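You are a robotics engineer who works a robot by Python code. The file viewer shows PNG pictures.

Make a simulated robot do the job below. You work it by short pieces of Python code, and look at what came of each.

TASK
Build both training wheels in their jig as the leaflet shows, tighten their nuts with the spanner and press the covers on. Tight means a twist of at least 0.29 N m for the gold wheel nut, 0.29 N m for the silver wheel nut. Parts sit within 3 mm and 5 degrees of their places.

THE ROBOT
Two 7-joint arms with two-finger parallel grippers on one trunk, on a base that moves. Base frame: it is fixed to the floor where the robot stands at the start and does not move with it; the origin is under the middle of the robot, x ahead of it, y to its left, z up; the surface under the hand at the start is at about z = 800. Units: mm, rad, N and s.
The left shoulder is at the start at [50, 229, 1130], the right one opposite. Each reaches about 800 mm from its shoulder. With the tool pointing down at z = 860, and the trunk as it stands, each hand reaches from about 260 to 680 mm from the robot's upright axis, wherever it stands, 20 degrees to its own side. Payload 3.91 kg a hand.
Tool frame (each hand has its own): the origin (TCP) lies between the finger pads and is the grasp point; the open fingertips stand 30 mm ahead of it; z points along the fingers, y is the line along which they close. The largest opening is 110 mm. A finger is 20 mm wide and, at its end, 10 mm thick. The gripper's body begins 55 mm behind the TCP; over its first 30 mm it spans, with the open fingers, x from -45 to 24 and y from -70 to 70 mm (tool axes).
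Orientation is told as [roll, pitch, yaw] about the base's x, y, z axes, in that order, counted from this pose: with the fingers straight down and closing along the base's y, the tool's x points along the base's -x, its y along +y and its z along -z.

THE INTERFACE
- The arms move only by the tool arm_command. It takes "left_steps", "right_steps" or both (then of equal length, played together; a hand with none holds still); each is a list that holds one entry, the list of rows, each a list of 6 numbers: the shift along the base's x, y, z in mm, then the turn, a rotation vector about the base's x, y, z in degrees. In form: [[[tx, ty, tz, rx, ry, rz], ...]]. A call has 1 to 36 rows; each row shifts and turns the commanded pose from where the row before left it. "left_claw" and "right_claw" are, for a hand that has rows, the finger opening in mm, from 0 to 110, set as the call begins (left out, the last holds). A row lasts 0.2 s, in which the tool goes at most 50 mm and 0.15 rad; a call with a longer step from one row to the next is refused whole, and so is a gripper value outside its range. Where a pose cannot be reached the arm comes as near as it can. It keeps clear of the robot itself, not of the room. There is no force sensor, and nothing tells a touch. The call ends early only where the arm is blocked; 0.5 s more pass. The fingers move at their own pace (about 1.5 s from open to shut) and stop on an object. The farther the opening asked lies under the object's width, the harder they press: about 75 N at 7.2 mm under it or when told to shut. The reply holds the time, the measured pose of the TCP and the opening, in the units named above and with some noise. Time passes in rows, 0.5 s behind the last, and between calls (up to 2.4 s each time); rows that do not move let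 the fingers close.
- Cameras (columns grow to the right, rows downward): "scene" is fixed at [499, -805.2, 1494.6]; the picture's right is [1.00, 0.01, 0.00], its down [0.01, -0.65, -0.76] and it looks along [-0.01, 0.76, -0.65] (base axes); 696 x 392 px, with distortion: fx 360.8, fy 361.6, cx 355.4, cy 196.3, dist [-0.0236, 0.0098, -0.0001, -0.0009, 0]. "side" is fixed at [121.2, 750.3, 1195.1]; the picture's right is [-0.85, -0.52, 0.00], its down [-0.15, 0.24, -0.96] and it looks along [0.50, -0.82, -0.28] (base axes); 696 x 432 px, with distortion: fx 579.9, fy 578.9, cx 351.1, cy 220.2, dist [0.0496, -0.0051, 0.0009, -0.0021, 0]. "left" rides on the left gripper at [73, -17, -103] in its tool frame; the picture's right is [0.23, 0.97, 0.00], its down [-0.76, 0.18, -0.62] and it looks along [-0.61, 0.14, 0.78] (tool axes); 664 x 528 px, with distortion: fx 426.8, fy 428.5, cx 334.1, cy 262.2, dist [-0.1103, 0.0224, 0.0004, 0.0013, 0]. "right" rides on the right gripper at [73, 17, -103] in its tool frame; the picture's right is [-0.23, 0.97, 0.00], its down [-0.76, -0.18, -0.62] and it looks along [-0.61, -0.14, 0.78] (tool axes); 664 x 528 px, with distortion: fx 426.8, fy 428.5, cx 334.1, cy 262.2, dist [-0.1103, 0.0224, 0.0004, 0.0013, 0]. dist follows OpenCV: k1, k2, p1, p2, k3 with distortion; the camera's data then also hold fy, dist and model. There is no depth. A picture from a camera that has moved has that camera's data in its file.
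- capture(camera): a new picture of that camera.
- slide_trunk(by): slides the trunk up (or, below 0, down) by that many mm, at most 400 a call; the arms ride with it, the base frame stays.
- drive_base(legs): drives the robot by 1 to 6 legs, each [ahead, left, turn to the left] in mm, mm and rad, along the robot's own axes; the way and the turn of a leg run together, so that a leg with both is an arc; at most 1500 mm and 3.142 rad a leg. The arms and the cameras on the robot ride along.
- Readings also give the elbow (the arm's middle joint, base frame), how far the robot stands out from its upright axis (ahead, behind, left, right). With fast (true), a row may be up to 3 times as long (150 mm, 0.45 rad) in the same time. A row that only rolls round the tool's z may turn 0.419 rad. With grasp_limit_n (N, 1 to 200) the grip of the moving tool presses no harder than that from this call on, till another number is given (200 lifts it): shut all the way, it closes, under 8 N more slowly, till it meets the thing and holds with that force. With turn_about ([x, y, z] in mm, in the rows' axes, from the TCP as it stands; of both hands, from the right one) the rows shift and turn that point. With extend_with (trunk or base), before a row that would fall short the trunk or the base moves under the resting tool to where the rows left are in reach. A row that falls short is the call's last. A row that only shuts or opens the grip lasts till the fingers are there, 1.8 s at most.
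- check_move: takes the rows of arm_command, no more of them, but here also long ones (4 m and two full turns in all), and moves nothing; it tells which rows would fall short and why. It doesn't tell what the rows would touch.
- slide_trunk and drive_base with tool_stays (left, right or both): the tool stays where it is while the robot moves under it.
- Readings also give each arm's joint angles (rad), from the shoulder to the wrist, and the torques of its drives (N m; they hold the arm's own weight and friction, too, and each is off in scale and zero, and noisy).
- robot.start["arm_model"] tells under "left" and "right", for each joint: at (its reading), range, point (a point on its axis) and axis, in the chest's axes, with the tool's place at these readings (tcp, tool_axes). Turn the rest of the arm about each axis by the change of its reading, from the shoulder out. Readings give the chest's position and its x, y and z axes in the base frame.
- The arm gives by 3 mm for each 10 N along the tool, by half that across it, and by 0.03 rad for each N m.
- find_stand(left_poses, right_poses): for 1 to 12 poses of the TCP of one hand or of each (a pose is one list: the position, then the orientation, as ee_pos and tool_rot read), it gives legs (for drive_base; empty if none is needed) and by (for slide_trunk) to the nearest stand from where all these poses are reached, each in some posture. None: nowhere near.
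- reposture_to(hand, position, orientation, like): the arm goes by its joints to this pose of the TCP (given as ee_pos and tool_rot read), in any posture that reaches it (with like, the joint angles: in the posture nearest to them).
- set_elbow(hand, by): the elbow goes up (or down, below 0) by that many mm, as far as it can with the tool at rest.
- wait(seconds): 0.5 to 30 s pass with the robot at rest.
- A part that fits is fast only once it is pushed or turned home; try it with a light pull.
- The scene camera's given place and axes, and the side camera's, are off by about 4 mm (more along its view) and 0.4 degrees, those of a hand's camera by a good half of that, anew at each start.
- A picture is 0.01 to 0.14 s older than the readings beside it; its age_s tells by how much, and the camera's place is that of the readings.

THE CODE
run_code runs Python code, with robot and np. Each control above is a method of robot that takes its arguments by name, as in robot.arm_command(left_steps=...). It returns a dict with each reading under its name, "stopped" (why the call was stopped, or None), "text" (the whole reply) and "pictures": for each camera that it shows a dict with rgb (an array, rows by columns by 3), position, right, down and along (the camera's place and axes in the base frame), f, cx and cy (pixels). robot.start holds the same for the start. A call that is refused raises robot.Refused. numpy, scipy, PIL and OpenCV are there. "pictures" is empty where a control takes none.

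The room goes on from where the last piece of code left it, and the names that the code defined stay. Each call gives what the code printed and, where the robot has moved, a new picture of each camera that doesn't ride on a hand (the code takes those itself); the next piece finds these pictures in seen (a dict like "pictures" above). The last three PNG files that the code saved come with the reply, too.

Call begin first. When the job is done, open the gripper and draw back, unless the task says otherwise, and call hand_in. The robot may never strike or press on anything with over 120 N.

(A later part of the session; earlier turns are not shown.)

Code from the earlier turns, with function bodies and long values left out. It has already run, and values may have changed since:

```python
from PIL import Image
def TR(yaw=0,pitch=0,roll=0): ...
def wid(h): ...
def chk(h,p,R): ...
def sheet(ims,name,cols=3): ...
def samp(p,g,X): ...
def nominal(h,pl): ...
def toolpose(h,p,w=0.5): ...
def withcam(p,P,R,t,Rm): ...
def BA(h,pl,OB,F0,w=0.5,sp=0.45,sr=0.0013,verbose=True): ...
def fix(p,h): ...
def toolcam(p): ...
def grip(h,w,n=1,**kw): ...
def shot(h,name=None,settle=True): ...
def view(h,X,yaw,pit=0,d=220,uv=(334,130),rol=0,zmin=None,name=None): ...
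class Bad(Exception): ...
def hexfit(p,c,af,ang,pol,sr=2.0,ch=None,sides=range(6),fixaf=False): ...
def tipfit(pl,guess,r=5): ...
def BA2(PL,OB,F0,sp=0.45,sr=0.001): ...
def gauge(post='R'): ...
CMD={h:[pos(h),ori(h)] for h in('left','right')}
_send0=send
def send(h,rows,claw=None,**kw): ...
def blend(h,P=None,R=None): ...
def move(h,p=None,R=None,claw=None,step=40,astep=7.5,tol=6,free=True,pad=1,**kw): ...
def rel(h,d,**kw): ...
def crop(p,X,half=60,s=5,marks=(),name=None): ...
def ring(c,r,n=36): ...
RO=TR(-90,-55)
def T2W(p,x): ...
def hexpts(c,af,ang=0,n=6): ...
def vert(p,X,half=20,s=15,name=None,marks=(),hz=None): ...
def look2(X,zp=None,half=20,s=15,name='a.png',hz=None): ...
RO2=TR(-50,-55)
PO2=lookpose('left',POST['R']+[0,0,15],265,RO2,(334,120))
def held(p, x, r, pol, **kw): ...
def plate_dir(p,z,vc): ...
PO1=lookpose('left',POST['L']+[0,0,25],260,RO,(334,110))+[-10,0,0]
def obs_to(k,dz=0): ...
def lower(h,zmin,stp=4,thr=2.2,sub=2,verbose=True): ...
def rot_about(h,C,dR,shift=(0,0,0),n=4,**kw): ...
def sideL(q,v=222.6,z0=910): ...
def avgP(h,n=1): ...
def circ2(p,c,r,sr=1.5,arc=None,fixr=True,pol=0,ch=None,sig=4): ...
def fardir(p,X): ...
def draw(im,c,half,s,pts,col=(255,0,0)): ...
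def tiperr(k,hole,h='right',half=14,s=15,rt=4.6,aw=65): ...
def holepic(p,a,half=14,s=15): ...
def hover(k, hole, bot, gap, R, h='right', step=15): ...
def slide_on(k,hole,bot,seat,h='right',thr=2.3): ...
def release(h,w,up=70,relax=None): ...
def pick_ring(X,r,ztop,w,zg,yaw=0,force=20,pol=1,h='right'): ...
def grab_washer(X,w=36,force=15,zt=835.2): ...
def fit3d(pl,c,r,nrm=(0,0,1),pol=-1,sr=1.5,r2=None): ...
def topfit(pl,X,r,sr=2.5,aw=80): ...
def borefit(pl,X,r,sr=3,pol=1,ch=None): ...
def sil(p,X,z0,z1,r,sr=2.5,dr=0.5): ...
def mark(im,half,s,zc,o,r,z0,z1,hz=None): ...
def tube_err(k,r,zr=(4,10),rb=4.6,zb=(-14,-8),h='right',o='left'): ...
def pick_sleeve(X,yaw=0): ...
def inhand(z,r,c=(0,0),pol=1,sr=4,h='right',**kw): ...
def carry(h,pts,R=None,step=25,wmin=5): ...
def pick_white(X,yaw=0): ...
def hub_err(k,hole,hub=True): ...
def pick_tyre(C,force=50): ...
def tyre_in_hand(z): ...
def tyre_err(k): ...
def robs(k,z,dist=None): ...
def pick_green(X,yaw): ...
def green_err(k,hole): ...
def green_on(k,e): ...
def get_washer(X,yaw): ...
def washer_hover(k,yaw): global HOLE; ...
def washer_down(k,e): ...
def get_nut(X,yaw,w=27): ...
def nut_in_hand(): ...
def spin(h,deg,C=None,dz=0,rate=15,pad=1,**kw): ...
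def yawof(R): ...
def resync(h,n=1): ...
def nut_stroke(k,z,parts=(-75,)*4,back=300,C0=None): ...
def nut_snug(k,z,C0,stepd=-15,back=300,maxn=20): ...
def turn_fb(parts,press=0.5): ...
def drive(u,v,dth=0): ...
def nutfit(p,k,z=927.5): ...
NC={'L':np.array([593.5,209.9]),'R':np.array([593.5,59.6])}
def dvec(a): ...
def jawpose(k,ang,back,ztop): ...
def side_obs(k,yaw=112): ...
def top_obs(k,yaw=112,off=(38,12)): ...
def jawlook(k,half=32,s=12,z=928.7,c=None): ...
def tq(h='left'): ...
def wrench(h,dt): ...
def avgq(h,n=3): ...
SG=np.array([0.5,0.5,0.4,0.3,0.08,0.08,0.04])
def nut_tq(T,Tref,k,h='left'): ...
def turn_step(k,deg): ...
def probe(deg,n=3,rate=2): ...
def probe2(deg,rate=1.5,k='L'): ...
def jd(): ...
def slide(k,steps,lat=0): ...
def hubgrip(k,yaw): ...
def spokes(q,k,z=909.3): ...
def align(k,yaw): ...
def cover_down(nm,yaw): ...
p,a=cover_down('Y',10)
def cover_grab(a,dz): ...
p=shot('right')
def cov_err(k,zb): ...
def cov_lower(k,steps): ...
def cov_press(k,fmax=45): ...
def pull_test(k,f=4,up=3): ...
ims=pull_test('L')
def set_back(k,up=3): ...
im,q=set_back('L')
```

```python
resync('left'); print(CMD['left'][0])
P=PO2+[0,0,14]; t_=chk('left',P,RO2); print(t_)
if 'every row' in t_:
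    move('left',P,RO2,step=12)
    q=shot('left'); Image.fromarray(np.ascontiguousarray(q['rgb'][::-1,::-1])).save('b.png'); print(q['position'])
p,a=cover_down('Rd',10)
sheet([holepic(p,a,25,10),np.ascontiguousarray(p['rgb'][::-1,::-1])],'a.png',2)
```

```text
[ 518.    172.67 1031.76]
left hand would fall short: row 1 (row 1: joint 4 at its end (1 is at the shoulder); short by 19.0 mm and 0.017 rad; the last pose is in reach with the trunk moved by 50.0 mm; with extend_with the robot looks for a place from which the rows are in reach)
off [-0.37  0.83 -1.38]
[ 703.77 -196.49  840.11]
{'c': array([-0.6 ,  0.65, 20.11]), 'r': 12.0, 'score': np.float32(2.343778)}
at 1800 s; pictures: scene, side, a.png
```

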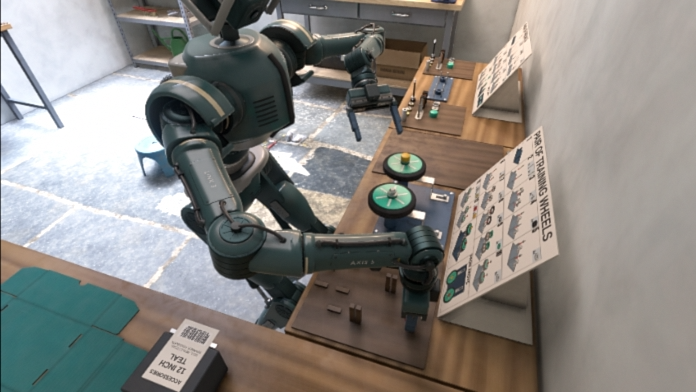

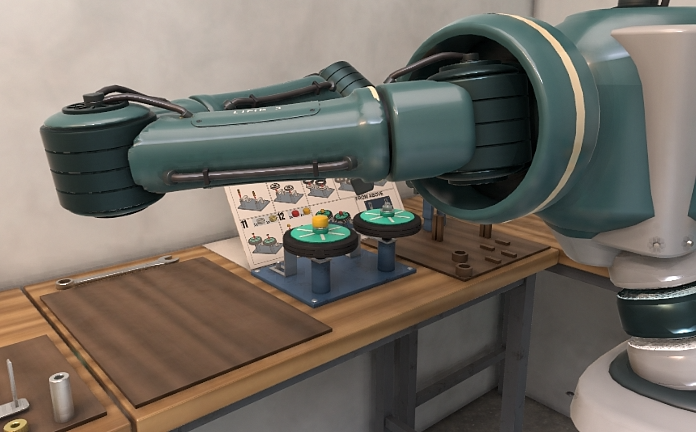

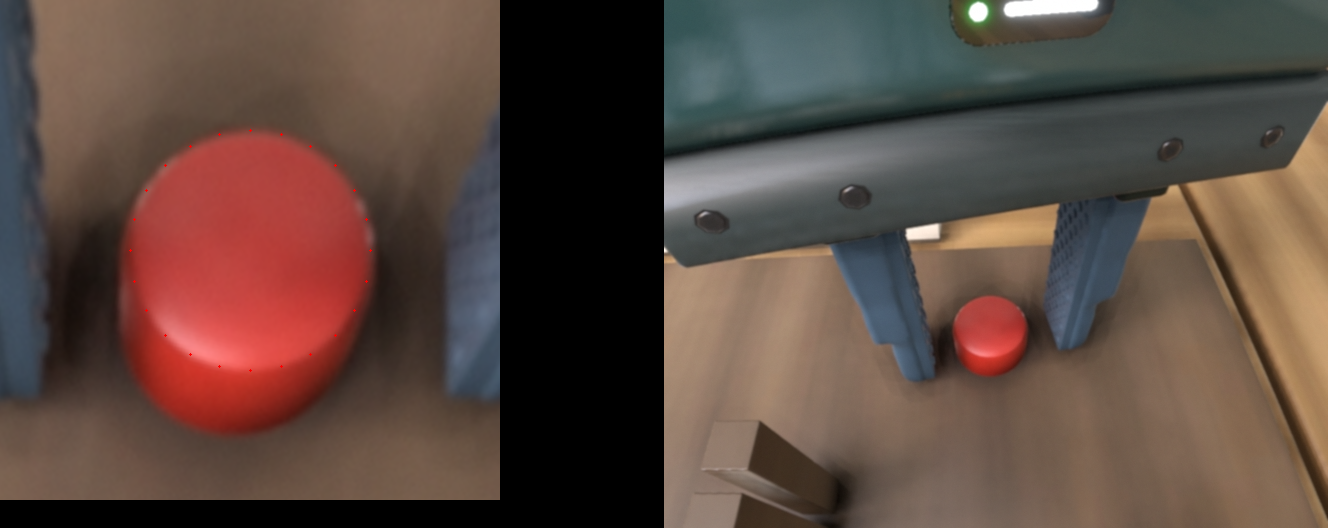

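```python
p,t,bt,zt=cover_grab(a,-1.0)
sheet([holepic(p,t,22,12),holepic(p,bt,22,12)],'a.png',2)
for P,yw in (([525,160,960],-56),([535,165,962],-60),([545,170,964],-65)):
    print(P,yw,chk('left',np.array(P,float),TR(yw,-55)))
```

```text
before [ 704.22 -194.4   837.69] {'c': array([ 0.05, -0.1 , 17.69]), 'r': 12.0, 'score': np.float32(2.3706312)}
w 24.7 [np.float64(838.9378829281329), np.float64(838.9376788463776)]
{'c': array([ 0.45,  0.25, 18.94]), 'r': np.float64(11.8), 'score': np.float32(2.5638041)} {'c': array([-0.05,  0.15, 32.94]), 'r': 12.7, 'score': np.float32(2.7436192)} 24.7
[525, 160, 960] -56 every row is in reach
[535, 165, 962] -60 every row is in reach
[545, 170, 964] -65 every row is in reach
at 1809 s; pictures: scene, side, a.png
```

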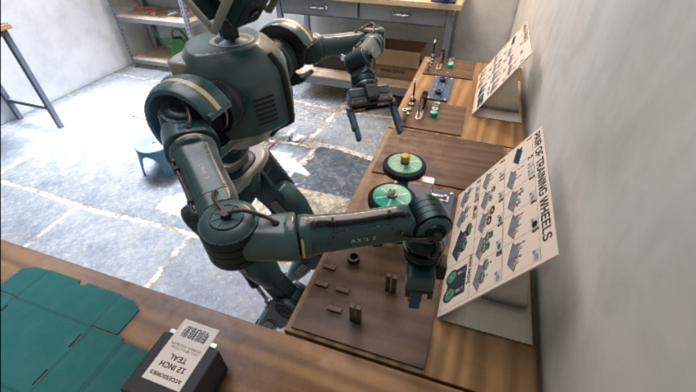

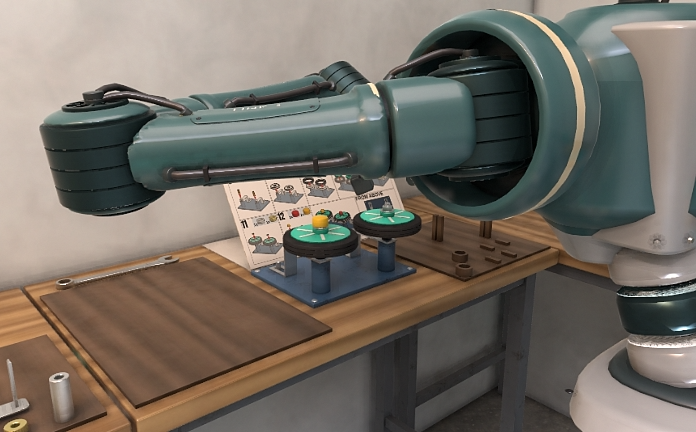

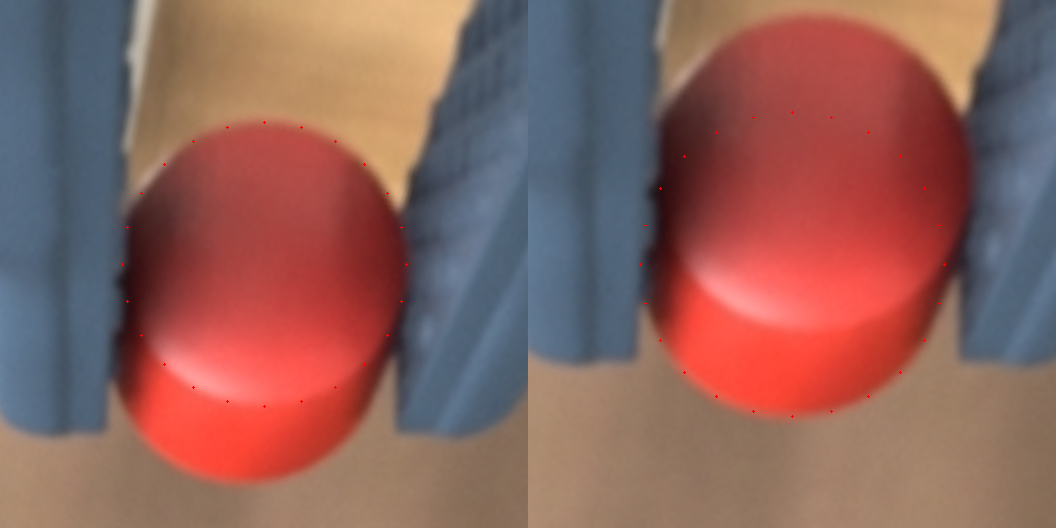

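```python
move('left',[527,168,1010],TR(-56,-55),step=12); move('left',[525,160,960],step=10)
CH=np.array([0.2,0.2]); CB=zt+14
carry('right',[[670,-190,1005],[594,55,1000]],TR(30),step=25,wmin=20)
hover('R',CH,CB,3,TR(30),step=8)
e,ims=cov_err('R',935.5)
sheet(ims,'a.png',2)
```

```text
w 24.7
   cover -1.55 r 12.40 hub -1.35 r 13.20
   cover -2.05 r 12.85 hub -0.80 r 12.70
err [-1.16 -0.54] P [593.5   61.46 967.97] P-cmd [-0.39  1.94 -0.25]
at 1819 s; pictures: scene, side, a.png
```

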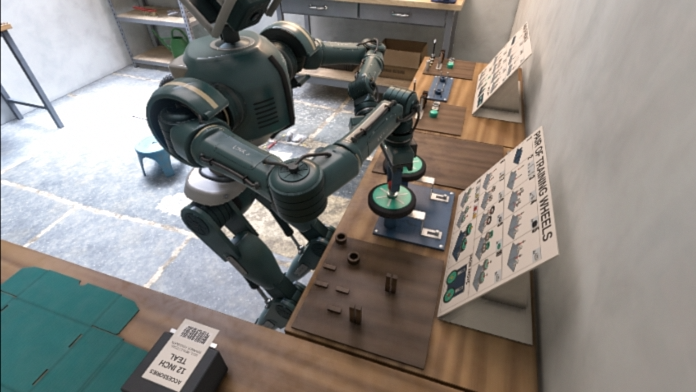

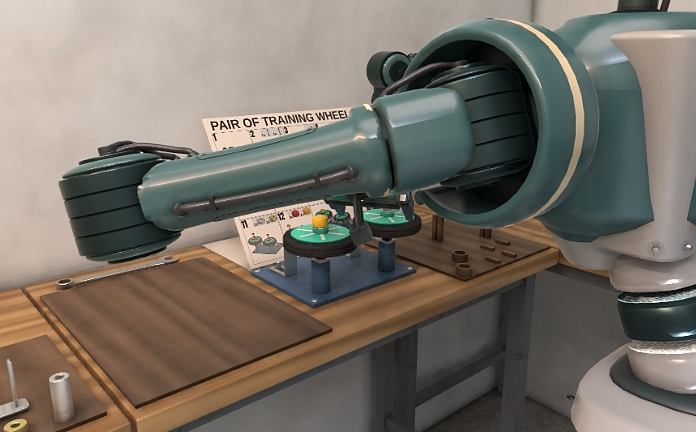

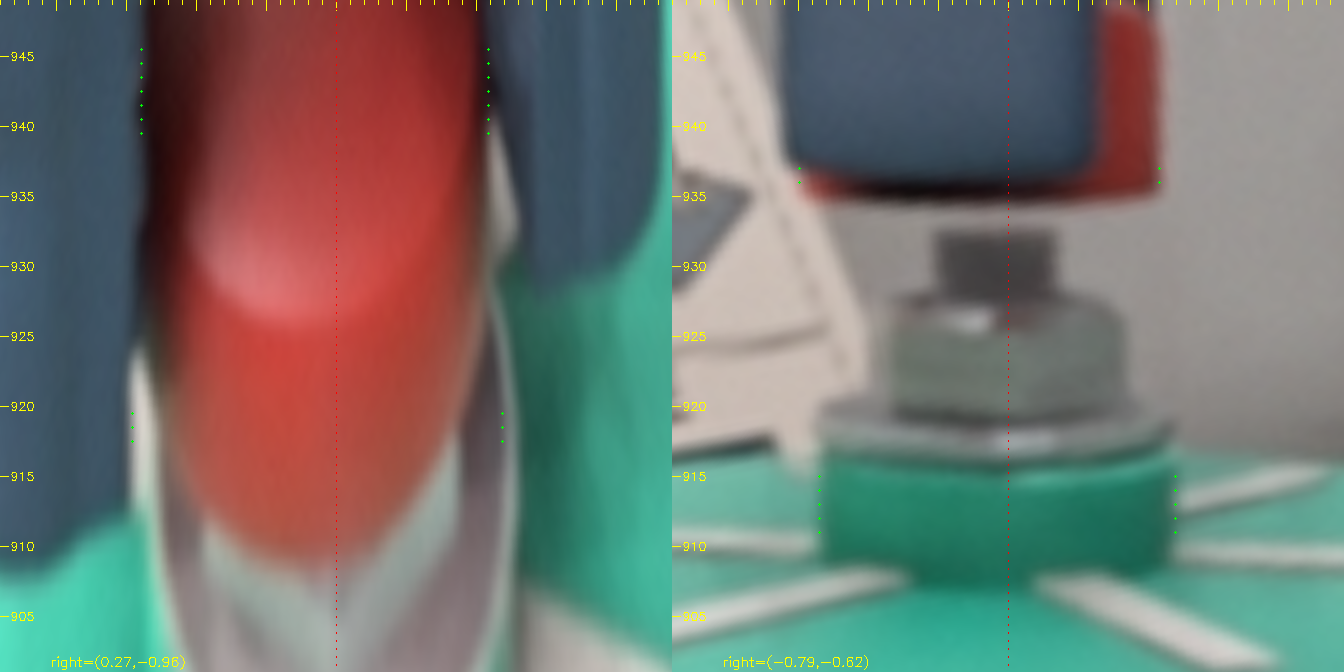

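```python
rel('right',[-0.5,-1.3,-4.5],step=2,free=False)
e,ims=cov_err('R',931)
sheet(ims,'a.png',2)
```

```text
cover 1.80 r 12.40 hub 1.15 r 12.90
   cover -1.20 r 13.00 hub -0.80 r 12.70
err [-0.83  0.41] P [594.32  58.3  962.09] P-cmd [ 0.92  0.08 -1.63]
at 1820 s; pictures: scene, side, a.png
```

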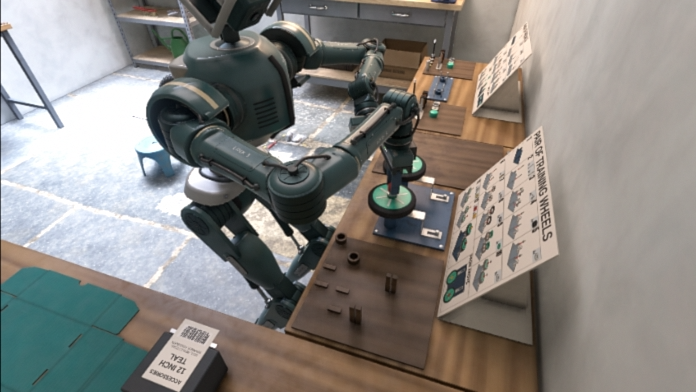

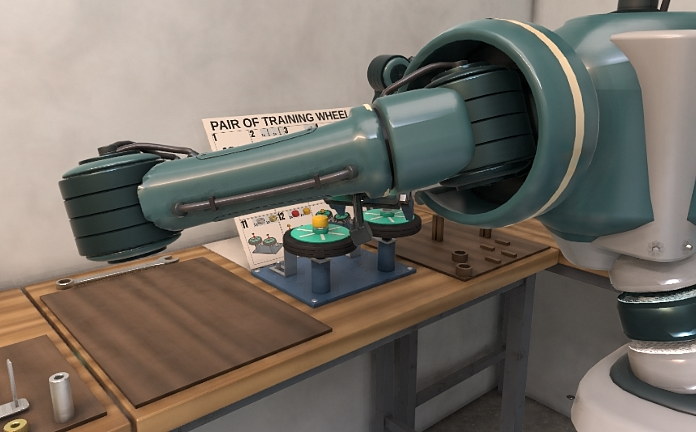

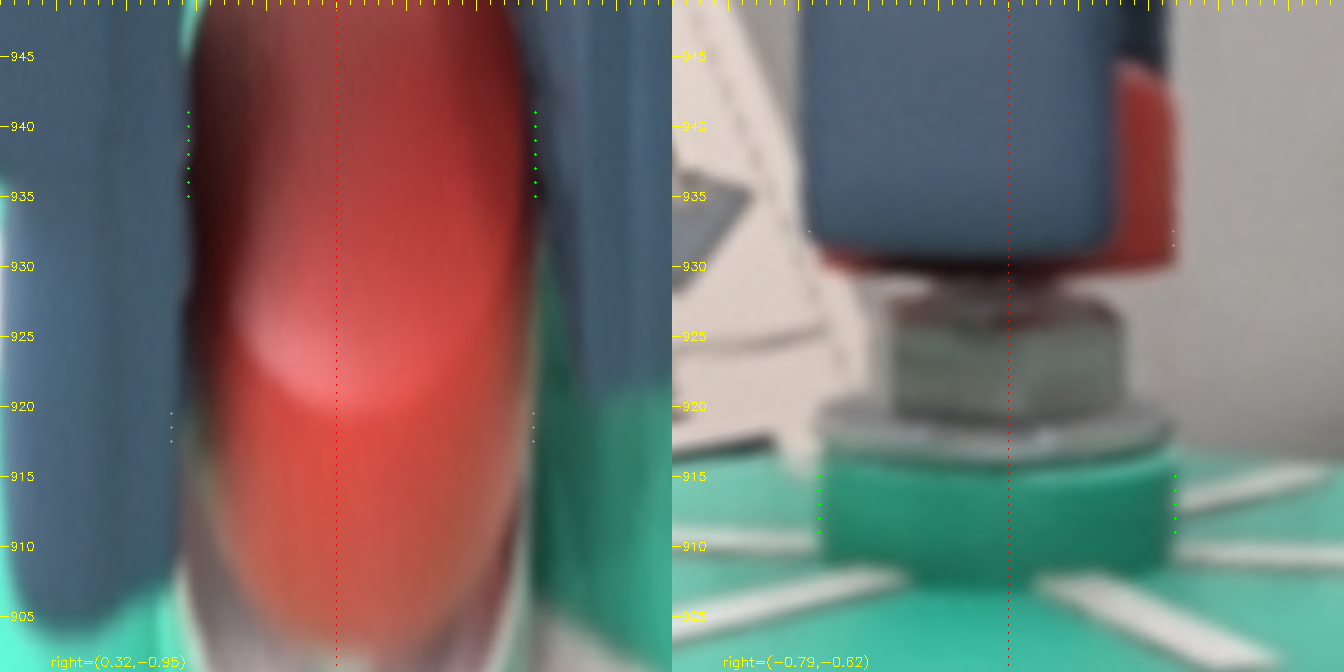

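```python
rel('right',[-0.4,0.45,0],free=False)
ims=cov_lower('R',(2,2,2,2)); sheet(ims,'a.png',4)
e,im2=cov_err('R',922); sheet(im2,'b.png',2)
```

```text
z 959.9 e [ 1.13  0.04 -1.83] top in hand [0.55 0.3 ] w 24.7 dT [ 0.22  0.48 -0.01 -0.02 -0.01  0.   -0.01]
z 960.2 e [-0.38  0.3   0.44] top in hand [0.55 0.25] w 24.7 dT [-0.2  -0.05 -0.02  0.04  0.    0.   -0.03]
z 956.9 e [ 1.24 -0.09 -0.83] top in hand [0.55 0.3 ] w 24.7 dT [ 0.11  0.15 -0.04  0.11 -0.01  0.    0.  ]
z 955.9 e [0.87 0.77 0.14] top in hand [0.5  0.25] w 24.7 dT [ 0.04  0.32  0.02  0.01 -0.01  0.   -0.01]
   cover 0.85 r 12.80 hub 0.50 r 12.85
   cover -1.00 r 12.75 hub -0.80 r 12.65
err [-0.43  0.23] P [593.92  59.46 955.97] P-cmd [0.92 0.78 0.25]
at 1826 s; pictures: scene, side, a.png, b.png
```

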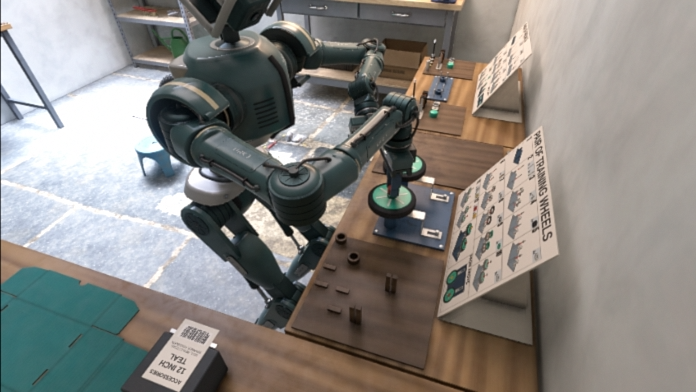

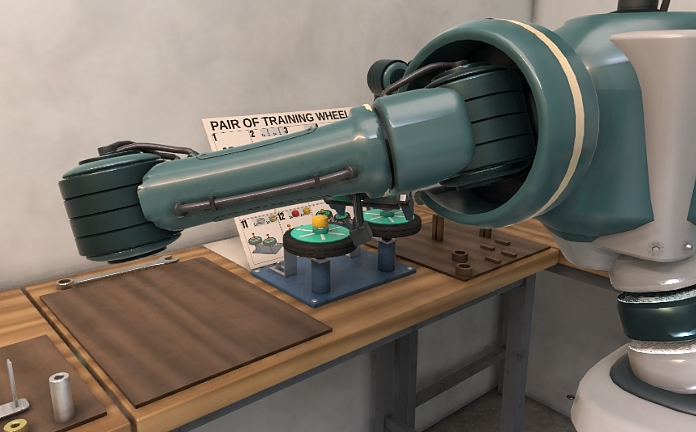

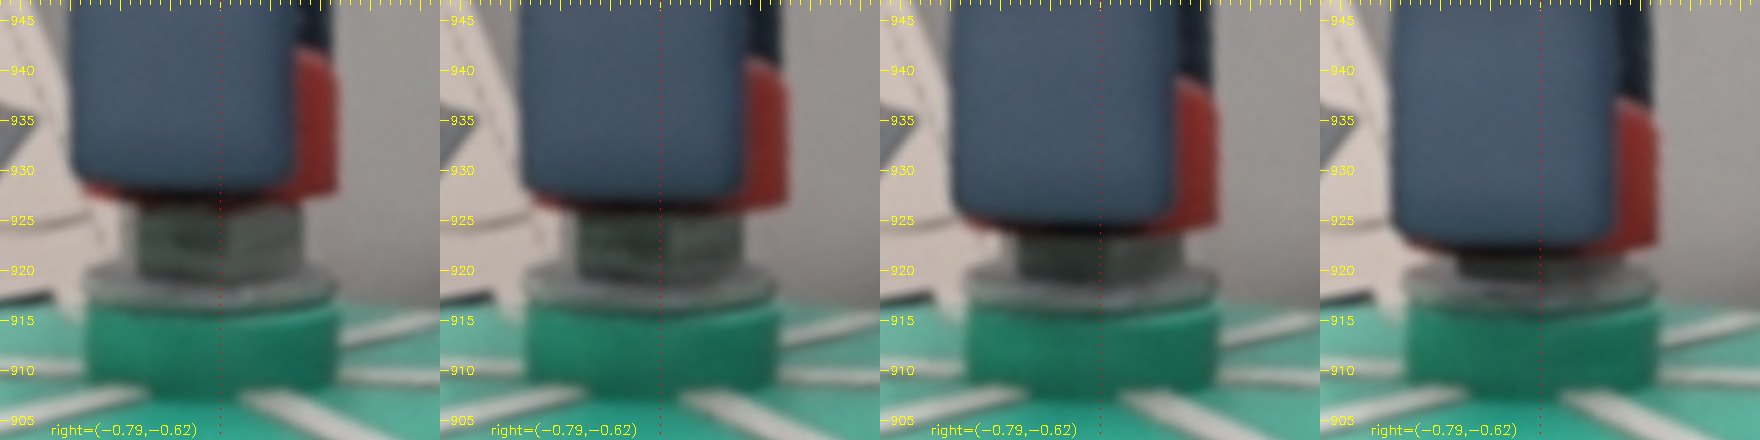

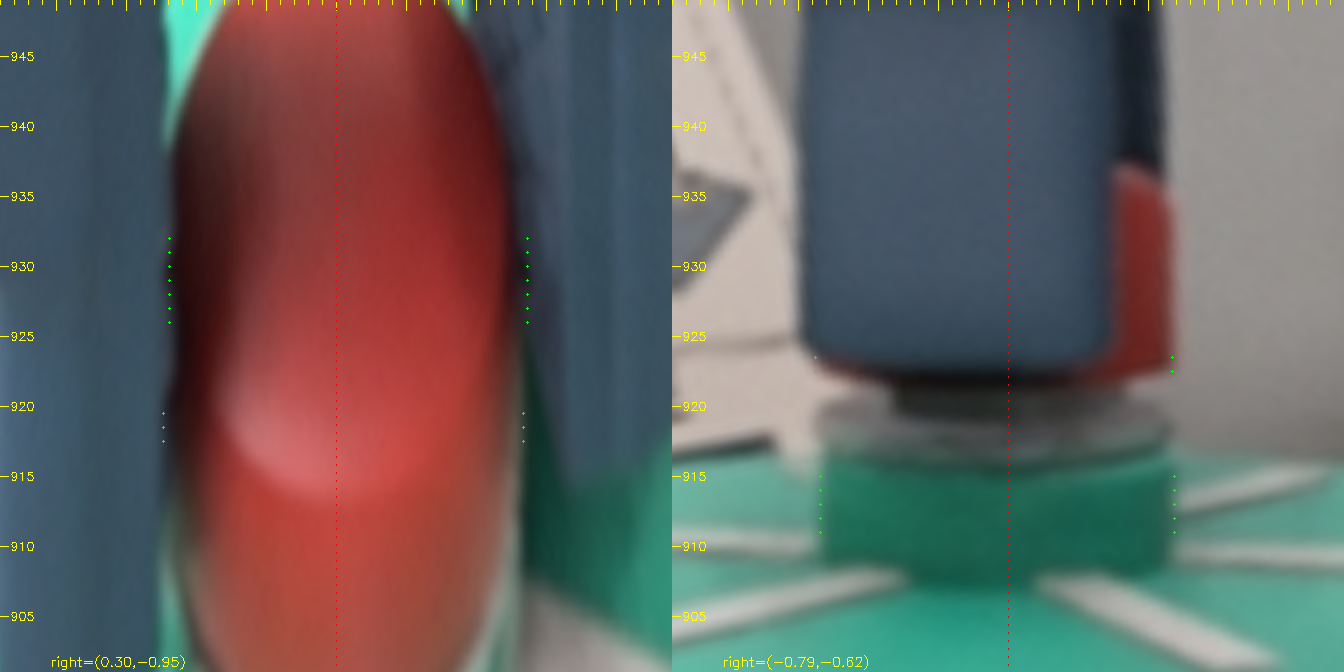

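```python
rel('right',[-0.2,0.1,0],free=False)
ims=cov_lower('R',(1.3,1.3,1.5,1.5,1.2)); sheet(ims[-4:],'a.png',4)
```

```text
z 954.5 e [-0.13  0.8   0.04] top in hand [0.5  0.25] w 24.7 dT [-0.3   0.22 -0.1   0.08  0.03 -0.07  0.  ]
z 953.6 e [ 1.45 -0.09  0.48] top in hand [0.55 0.25] w 24.7 dT [ 0.01  0.02  0.05  0.14 -0.01  0.    0.  ]
z 953.6 e [1.27 0.14 1.95] top in hand [0.5  0.25] w 24.7 dT [-1.93  0.16 -1.26 -0.14 -0.1   0.1  -0.02]
move err right [2.33 0.27 3.48] [ 0.02 -0.23  0.05]
z 953.3 e [1.56 0.61 3.18] top in hand [0.5  0.25] w 24.7 dT [-3.38 -0.33 -2.24 -0.07 -0.08  0.2   0.02]
at 1832 s; pictures: scene, side, a.png
```

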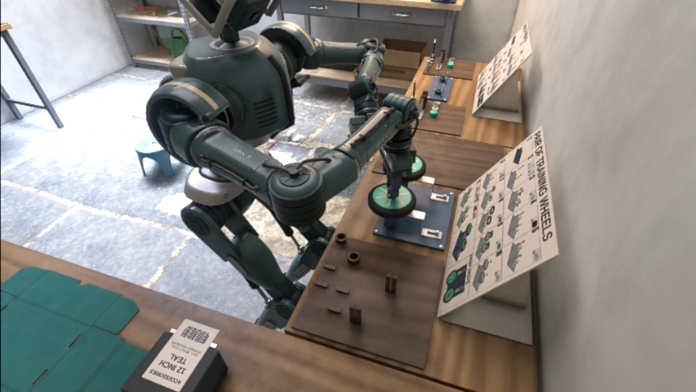

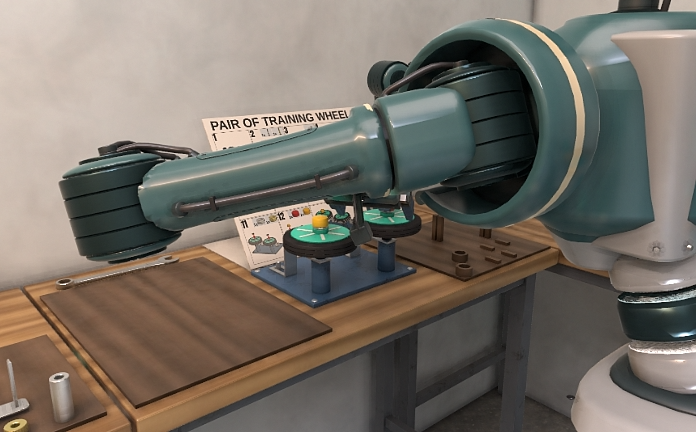

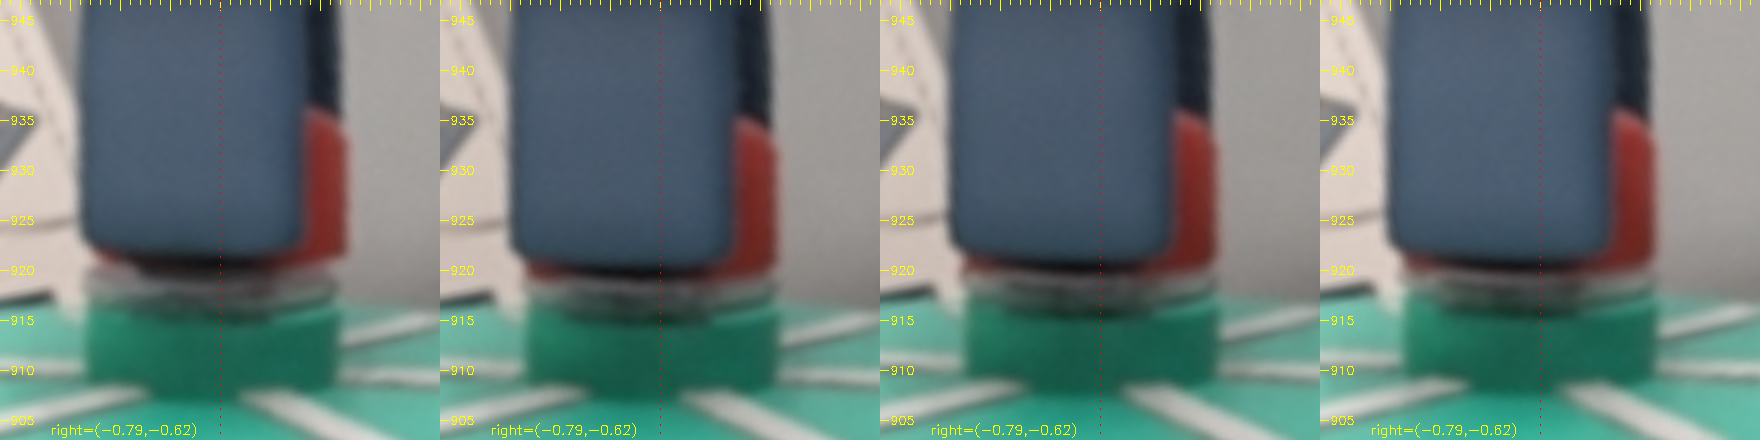

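```python
ims=cov_press('R'); sheet(ims,'a.png',3)
```

```text
w 0.0
[593.39  58.88 968.18] [ 0.59  0.11 -0.12]
z 966.9 e [-0.95  0.11  0.67] F [ 0.04  0.02 -0.01] None
z 965.7 e [-0.23  0.14  1.51] F [ 0.24 -0.43 -1.91] None
z 965.5 e [-0.28  0.28  3.33] F [ 0.2   0.32 -6.3 ] None
z 965.3 e [-0.48  0.38  5.15] F [  0.56   0.96 -10.42] None
z 965.5 e [-0.48  0.41  7.28] F [  0.94   1.64 -15.91] None
z 965.4 e [-0.39  1.27  9.21] F [  1.29   2.25 -19.87] None
z 965.3 e [-0.33  0.95 11.11] F [  1.84   1.65 -21.88] None
z 965.4 e [-0.23  1.31 13.24] F [  1.84   2.88 -25.63] None
z 965.4 e [-0.27  1.5  15.21] F [  2.22   3.61 -29.45] None
[594.26  59.42 973.23] [ 1.46  0.64 -0.28]
at 1852 s; pictures: scene, side, a.png
```

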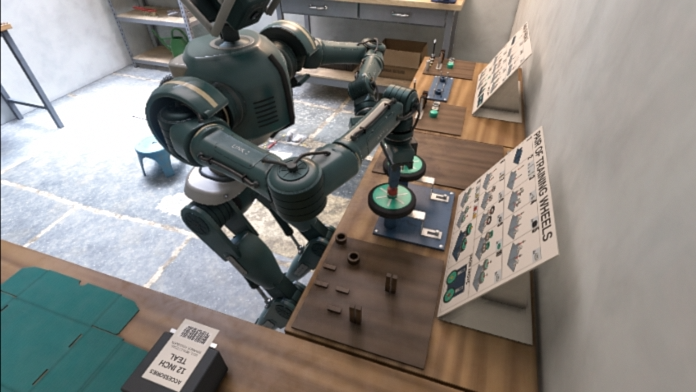

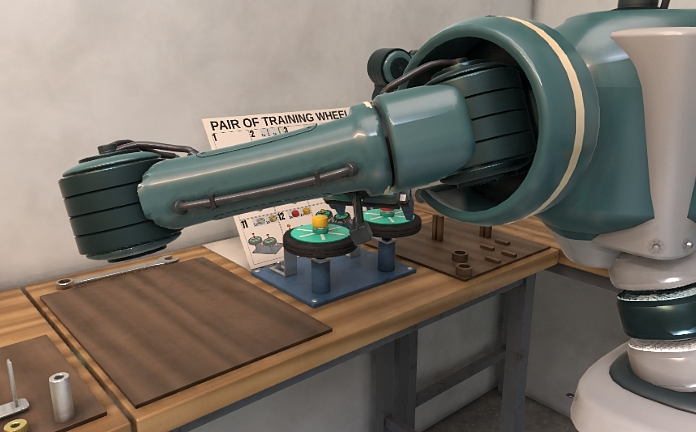

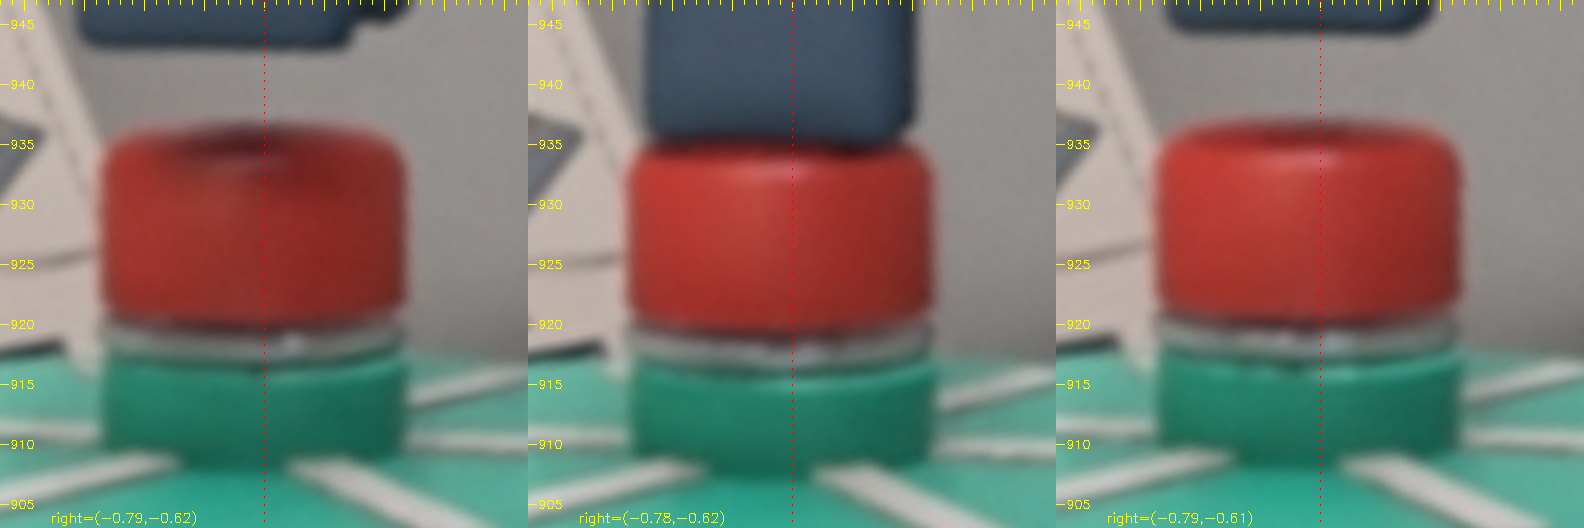

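```python
ims=pull_test('R'); sheet(ims,'a.png',3)
```

```text
w 24.9 [593.    58.94 955.77]
0.031385983004838636 [ 0.25 -0.06  2.79] 24.9
3.7853785482949434 [-0.07  0.26 -0.74] 24.9
at 1862 s; pictures: scene, side, a.png
```

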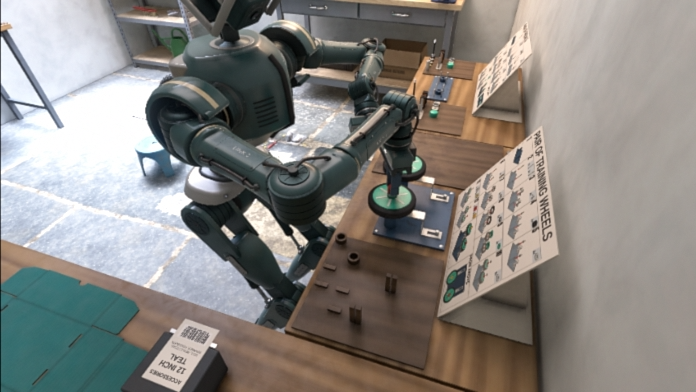

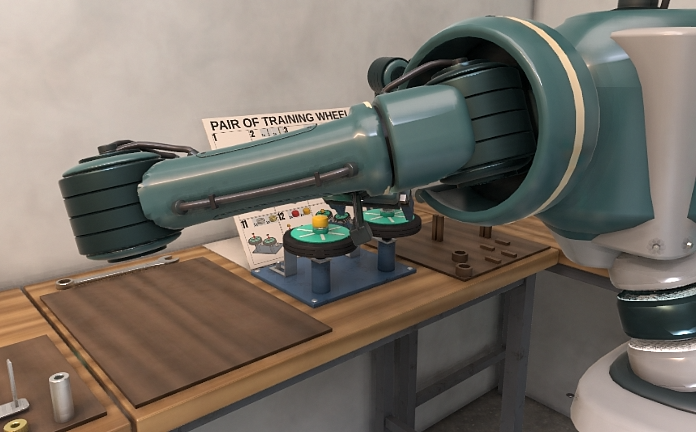

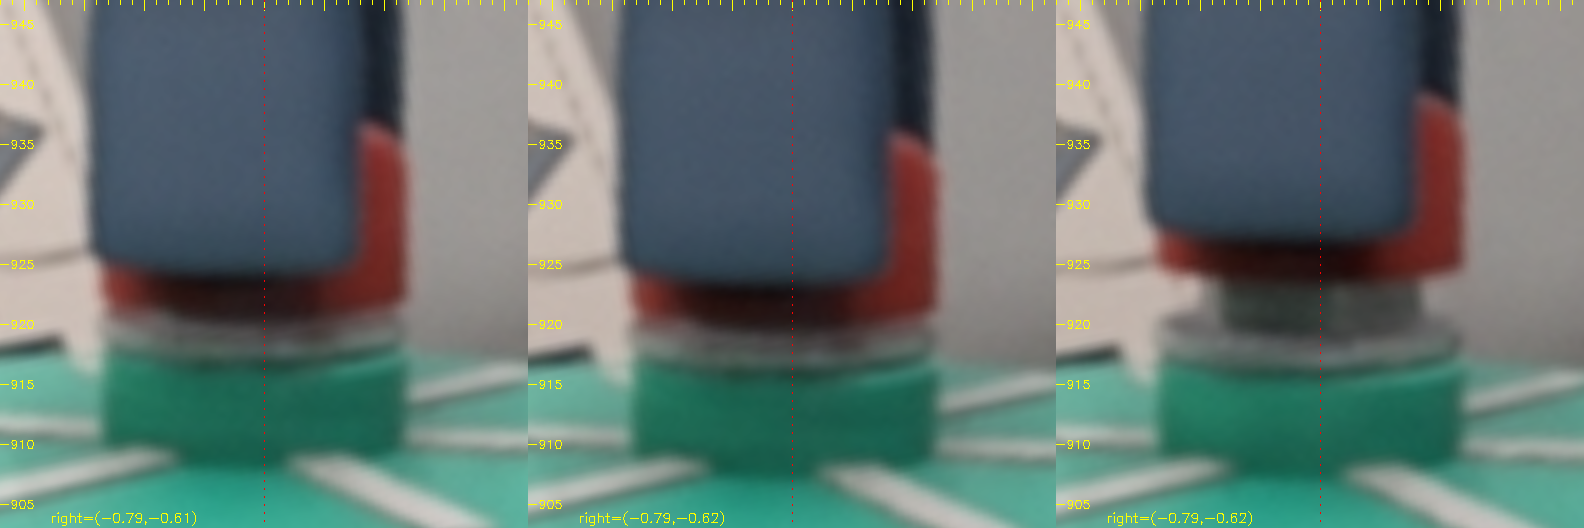

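```python
grip('right',0,n=2,grasp_limit_n=10)
e,im2=cov_err('R',924)
rel('right',[float(np.clip(e[0],-0.6,0.6)),float(np.clip(e[1],-0.6,0.6)),0],free=False)
zt=shot('right',settle=False)['P'][2]-3.7-935.3; print(zt)
ims=cov_lower('R',(1.5,1.5,1.5,1.5,1.2,1.2)); sheet(ims[-4:],'a.png',4)
ims=cov_press('R',50); sheet(ims,'b.png',3)
```

```text
cover 0.70 r 12.40 hub 0.70 r 12.85
   cover -0.70 r 12.60 hub -0.80 r 12.70
err [0.1  0.03] P [593.79  59.18 959.2 ] P-cmd [ 0.99  0.4  -0.08]
20.249555981395133
z 956.7 e [ 0.44 -0.84 -1.08] top in hand [0.7 0.3] w 24.9 dT [ 0.13  0.03 -0.02  0.09  0.01  0.    0.01]
z 955.3 e [ 1.24  0.31 -0.97] top in hand [0.7 0.3] w 24.9 dT [-0.04 -0.12  0.01  0.05  0.01 -0.01  0.  ]
z 955.3 e [0.31 0.72 0.52] top in hand [0.7 0.3] w 24.9 dT [-0.96 -0.28 -0.66  0.14  0.03  0.    0.  ]
z 955.0 e [0.21 1.02 1.74] top in hand [0.7 0.3] w 24.9 dT [-2.75 -0.27 -1.7   0.03  0.02  0.07  0.  ]
move err right [0.67 2.15 3.32] [ 0.12 -0.17  0.22]
z 955.0 e [0.24 1.09 2.94] top in hand [0.7 0.3] w 24.9 dT [-2.64 -0.09 -1.74 -0.03  0.02  0.04  0.  ]
w 0.2
[593.78  58.7  968.36] [ 0.89 -0.11 -1.66]
z 966.9 e [-0.79  1.77  0.56] F [-0.1  -0.09  0.22] None
z 965.4 e [-0.36 -0.09  1.06] F [-0.07  0.    0.08] None
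z 965.5 e [-0.28 -0.38  3.19] F [ 0.45  0.5  -3.96] None
z 964.8 e [-0.78  0.22  4.49] F [ 0.75  1.3  -8.24] None
z 964.5 e [-0.78  0.42  6.1 ] F [  0.71   2.88 -13.94] None
z 964.4 e [-0.76  0.23  8.01] F [  1.19   2.69 -15.89] None
z 964.7 e [-0.73  0.55 10.33] F [  1.92   1.82 -19.62] None
z 964.7 e [-0.82  0.92 12.34] F [  1.74   2.78 -23.13] None
z 964.8 e [-0.85 -0.05 14.4 ] F [  2.44   2.36 -26.64] None
z 964.7 e [-0.95  0.32 16.35] F [  2.43   3.7  -30.41] None
[593.42  59.77 974.62] [0.52 0.97 0.25]
at 1892 s; pictures: scene, side, a.png, b.png
```

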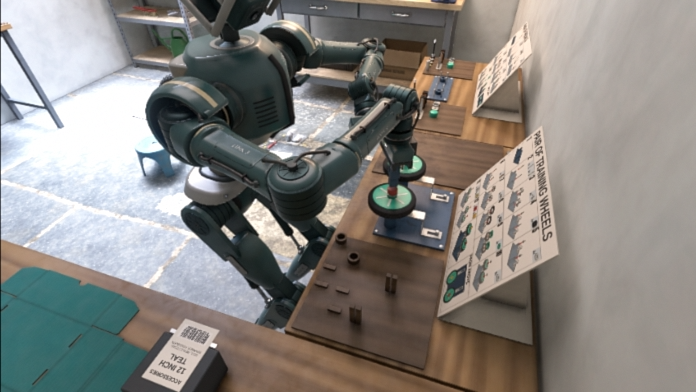

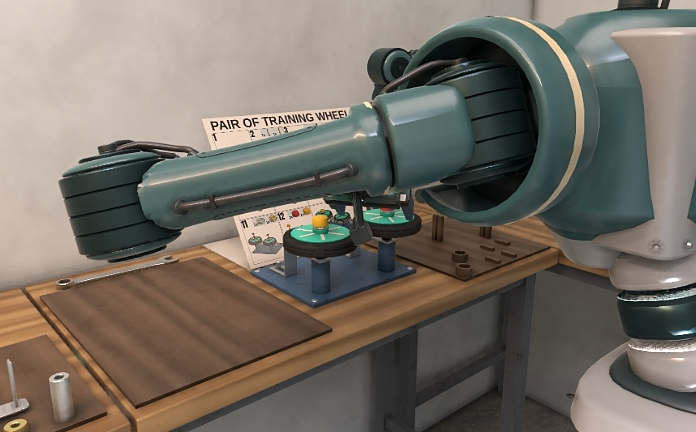

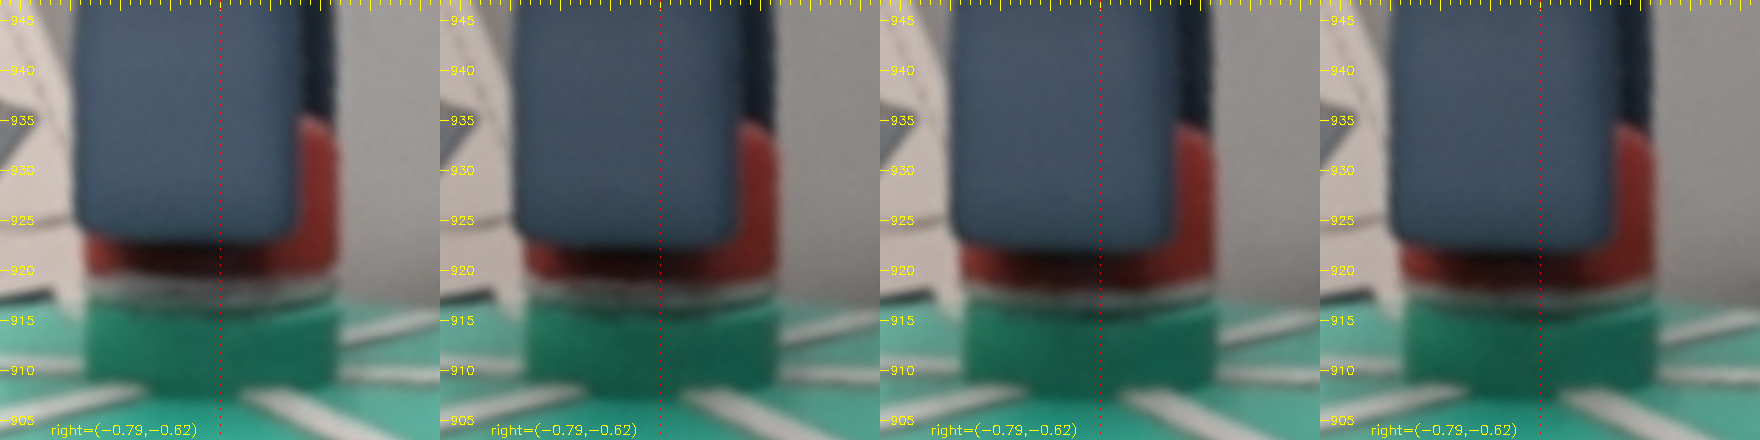

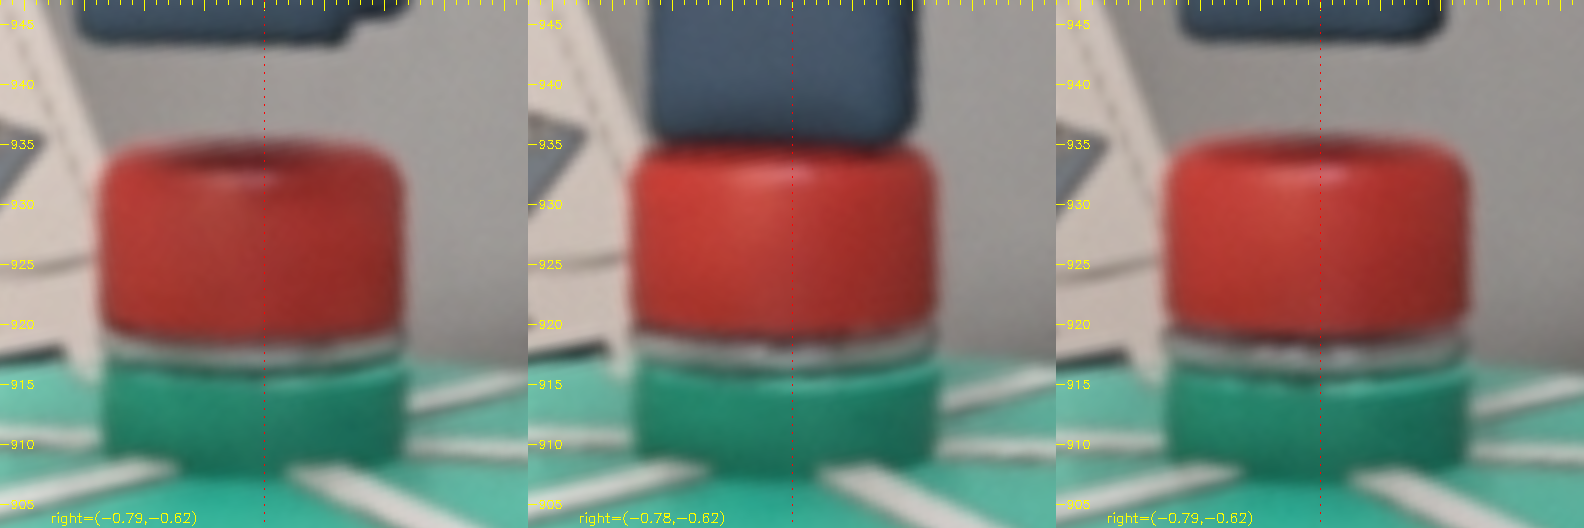

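```python
def pull2(k,f=4,fstop=1.6):
    X=np.array([*NC[k],925])
    grip('right',36,n=5,grasp_limit_n=20)
    p=shot('right'); rel('right',[0,0,956-p['P'][2]],step=3,free=False)
    grip('right',0,n=8,grasp_limit_n=f); p=shot('right'); T1=tq('right').copy(); q=shot('left',settle=False); ims=[vert(q,X,22,10)]; z0=p['P'][2]; print('w',wid('right'),p['P'],p['P']-CMD['right'][0]); up=0
    for i in range(5):
        rel('right',[0,0,0.5],step=0.5,free=False); up+=0.5; p=shot('right'); q=shot('left',settle=False); ims.append(vert(q,X,22,10))
        J=wrench('right',None); F=np.linalg.lstsq(J[:,:3]/SG[:,None],(tq('right')-T1)/SG,rcond=None)[0]; print(up,round(p['P'][2]-z0,2),F,wid('right'))
        if F[2]>fstop: break
    return ims,up
ims,up=pull2('R'); sheet(ims,'a.png',3)
```

```text
w 24.7 [593.68  59.09 954.61] [ 0.78  0.28 -1.14]
0.5 -0.0 [ 0.07  0.04 -0.15] 24.7
1.0 -0.05 [0.2  0.02 2.49] 24.7
at 1901 s; pictures: scene, side, a.png
```

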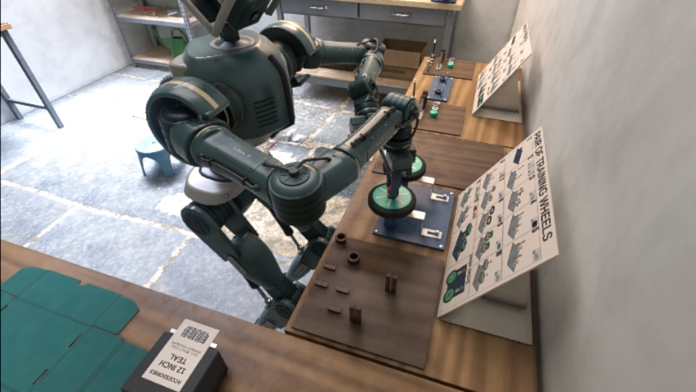

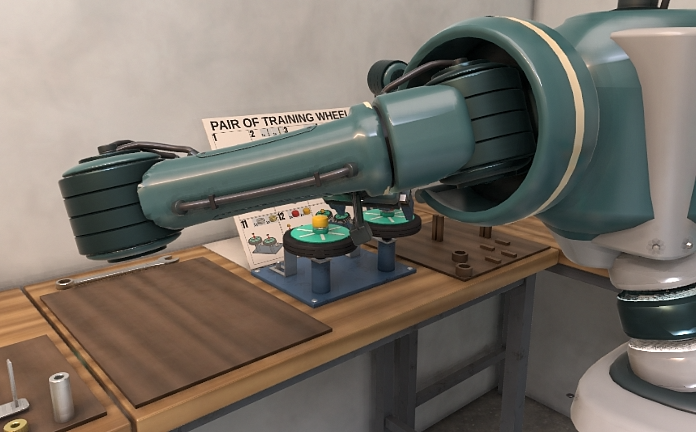

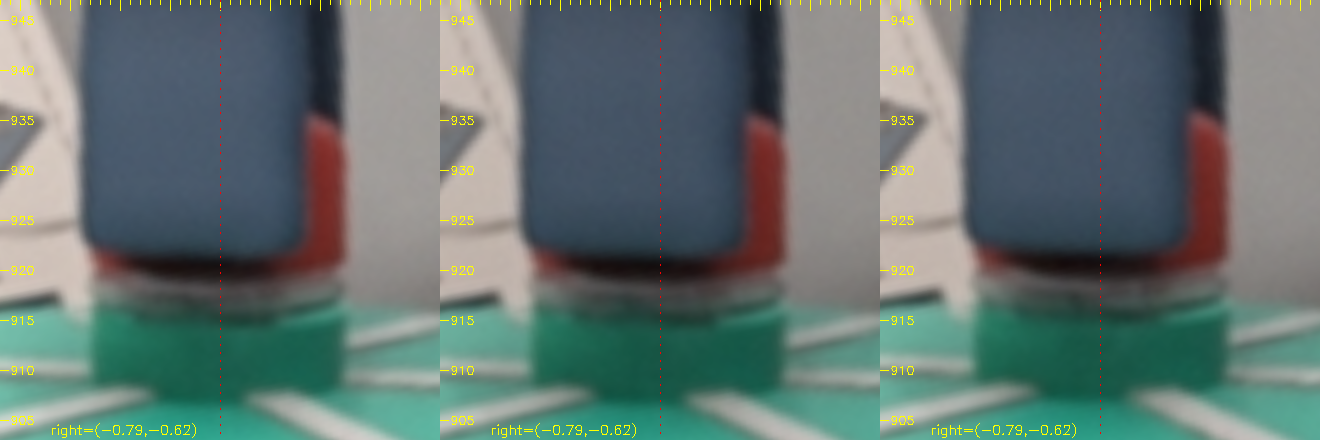

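```python
imR,q=set_back('R',up)
move('left',[535,185,1020],TR(-60,-55),step=12)
move('left',[PO1[0],PO1[1],1030],RO,step=25); move('left',PO1,RO,step=15)
move('right',[593,200,1005],TR(10),step=20,claw=0,grasp_limit_n=20)
move('right',[591.3,210.1,972],TR(10),step=8,free=False)
p=shot('right'); T1=tq('right').copy(); e0=p['P']-CMD['right'][0]; print(p['P'],e0,wid('right'))
X=np.array([*NC['L'],925]); ims=[imR,vert(shot('left',settle=False),X,22,12)]
for i in range(8):
    r=_send0('right',[[0,0,-1.0,0,0,0]]*3,None); CMD['right'][0]=CMD['right'][0]+[0,0,-3.]
    p=shot('right'); e=p['P']-CMD['right'][0]-e0; J=wrench('right',None)
    F=np.linalg.lstsq(J[:,:3]/SG[:,None],(tq('right')-T1)/SG,rcond=None)[0]; print('z %.1f'%p['P'][2],e,F,r['stopped'])
    if r['stopped'] or e[2]>15.5 or -F[2]>35: break
upz=e[2]+8; n_=int(np.ceil(upz/3)); _send0('right',[[0,0,upz/n_,0,0,0]]*n_,None); CMD['right'][0]=CMD['right'][0]+[0,0,upz]
ims.append(vert(shot('left'),X,22,12)); sheet(ims,'a.png',3)
im2,up=pull2('L'); sheet(im2,'b.png',3)
```

```text
[593.67  59.13 954.56]
[592.55 209.52 970.73] [ 1.25 -0.58 -1.27] 0.2
z 967.2 [-0.01  0.54 -0.5 ] [ 0.03 -0.05 -0.  ] None
z 965.4 [0.15 0.68 0.71] [-0.22 -0.12 -0.68] None
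z 965.3 [0.09 0.92 3.52] [-0.17  0.49 -6.67] None
z 966.3 [-0.58  0.3   7.54] [ -2.14   0.2  -12.35] None
z 966.2 [-0.5   0.52 10.44] [ -0.4    1.17 -18.41] None
z 966.1 [-0.62  1.48 13.34] [ -0.01   2.47 -24.22] None
z 965.5 [-0.27  1.84 15.78] [ -2.05   1.85 -29.93] None
w 25.4 [592.23 210.67 955.21] [ 0.93  0.57 -1.48]
move err right [ 1.82  0.86 -3.09] [-0.21 -0.15 -0.04]
0.5 0.0 [ 0.01  0.04 -0.12] 25.4
move err right [ 1.82  0.86 -3.59] [-0.21 -0.15 -0.04]
1.0 0.04 [ 0.14 -0.3   2.4 ] 25.4
at 1937 s; pictures: scene, side, a.png, b.png
```

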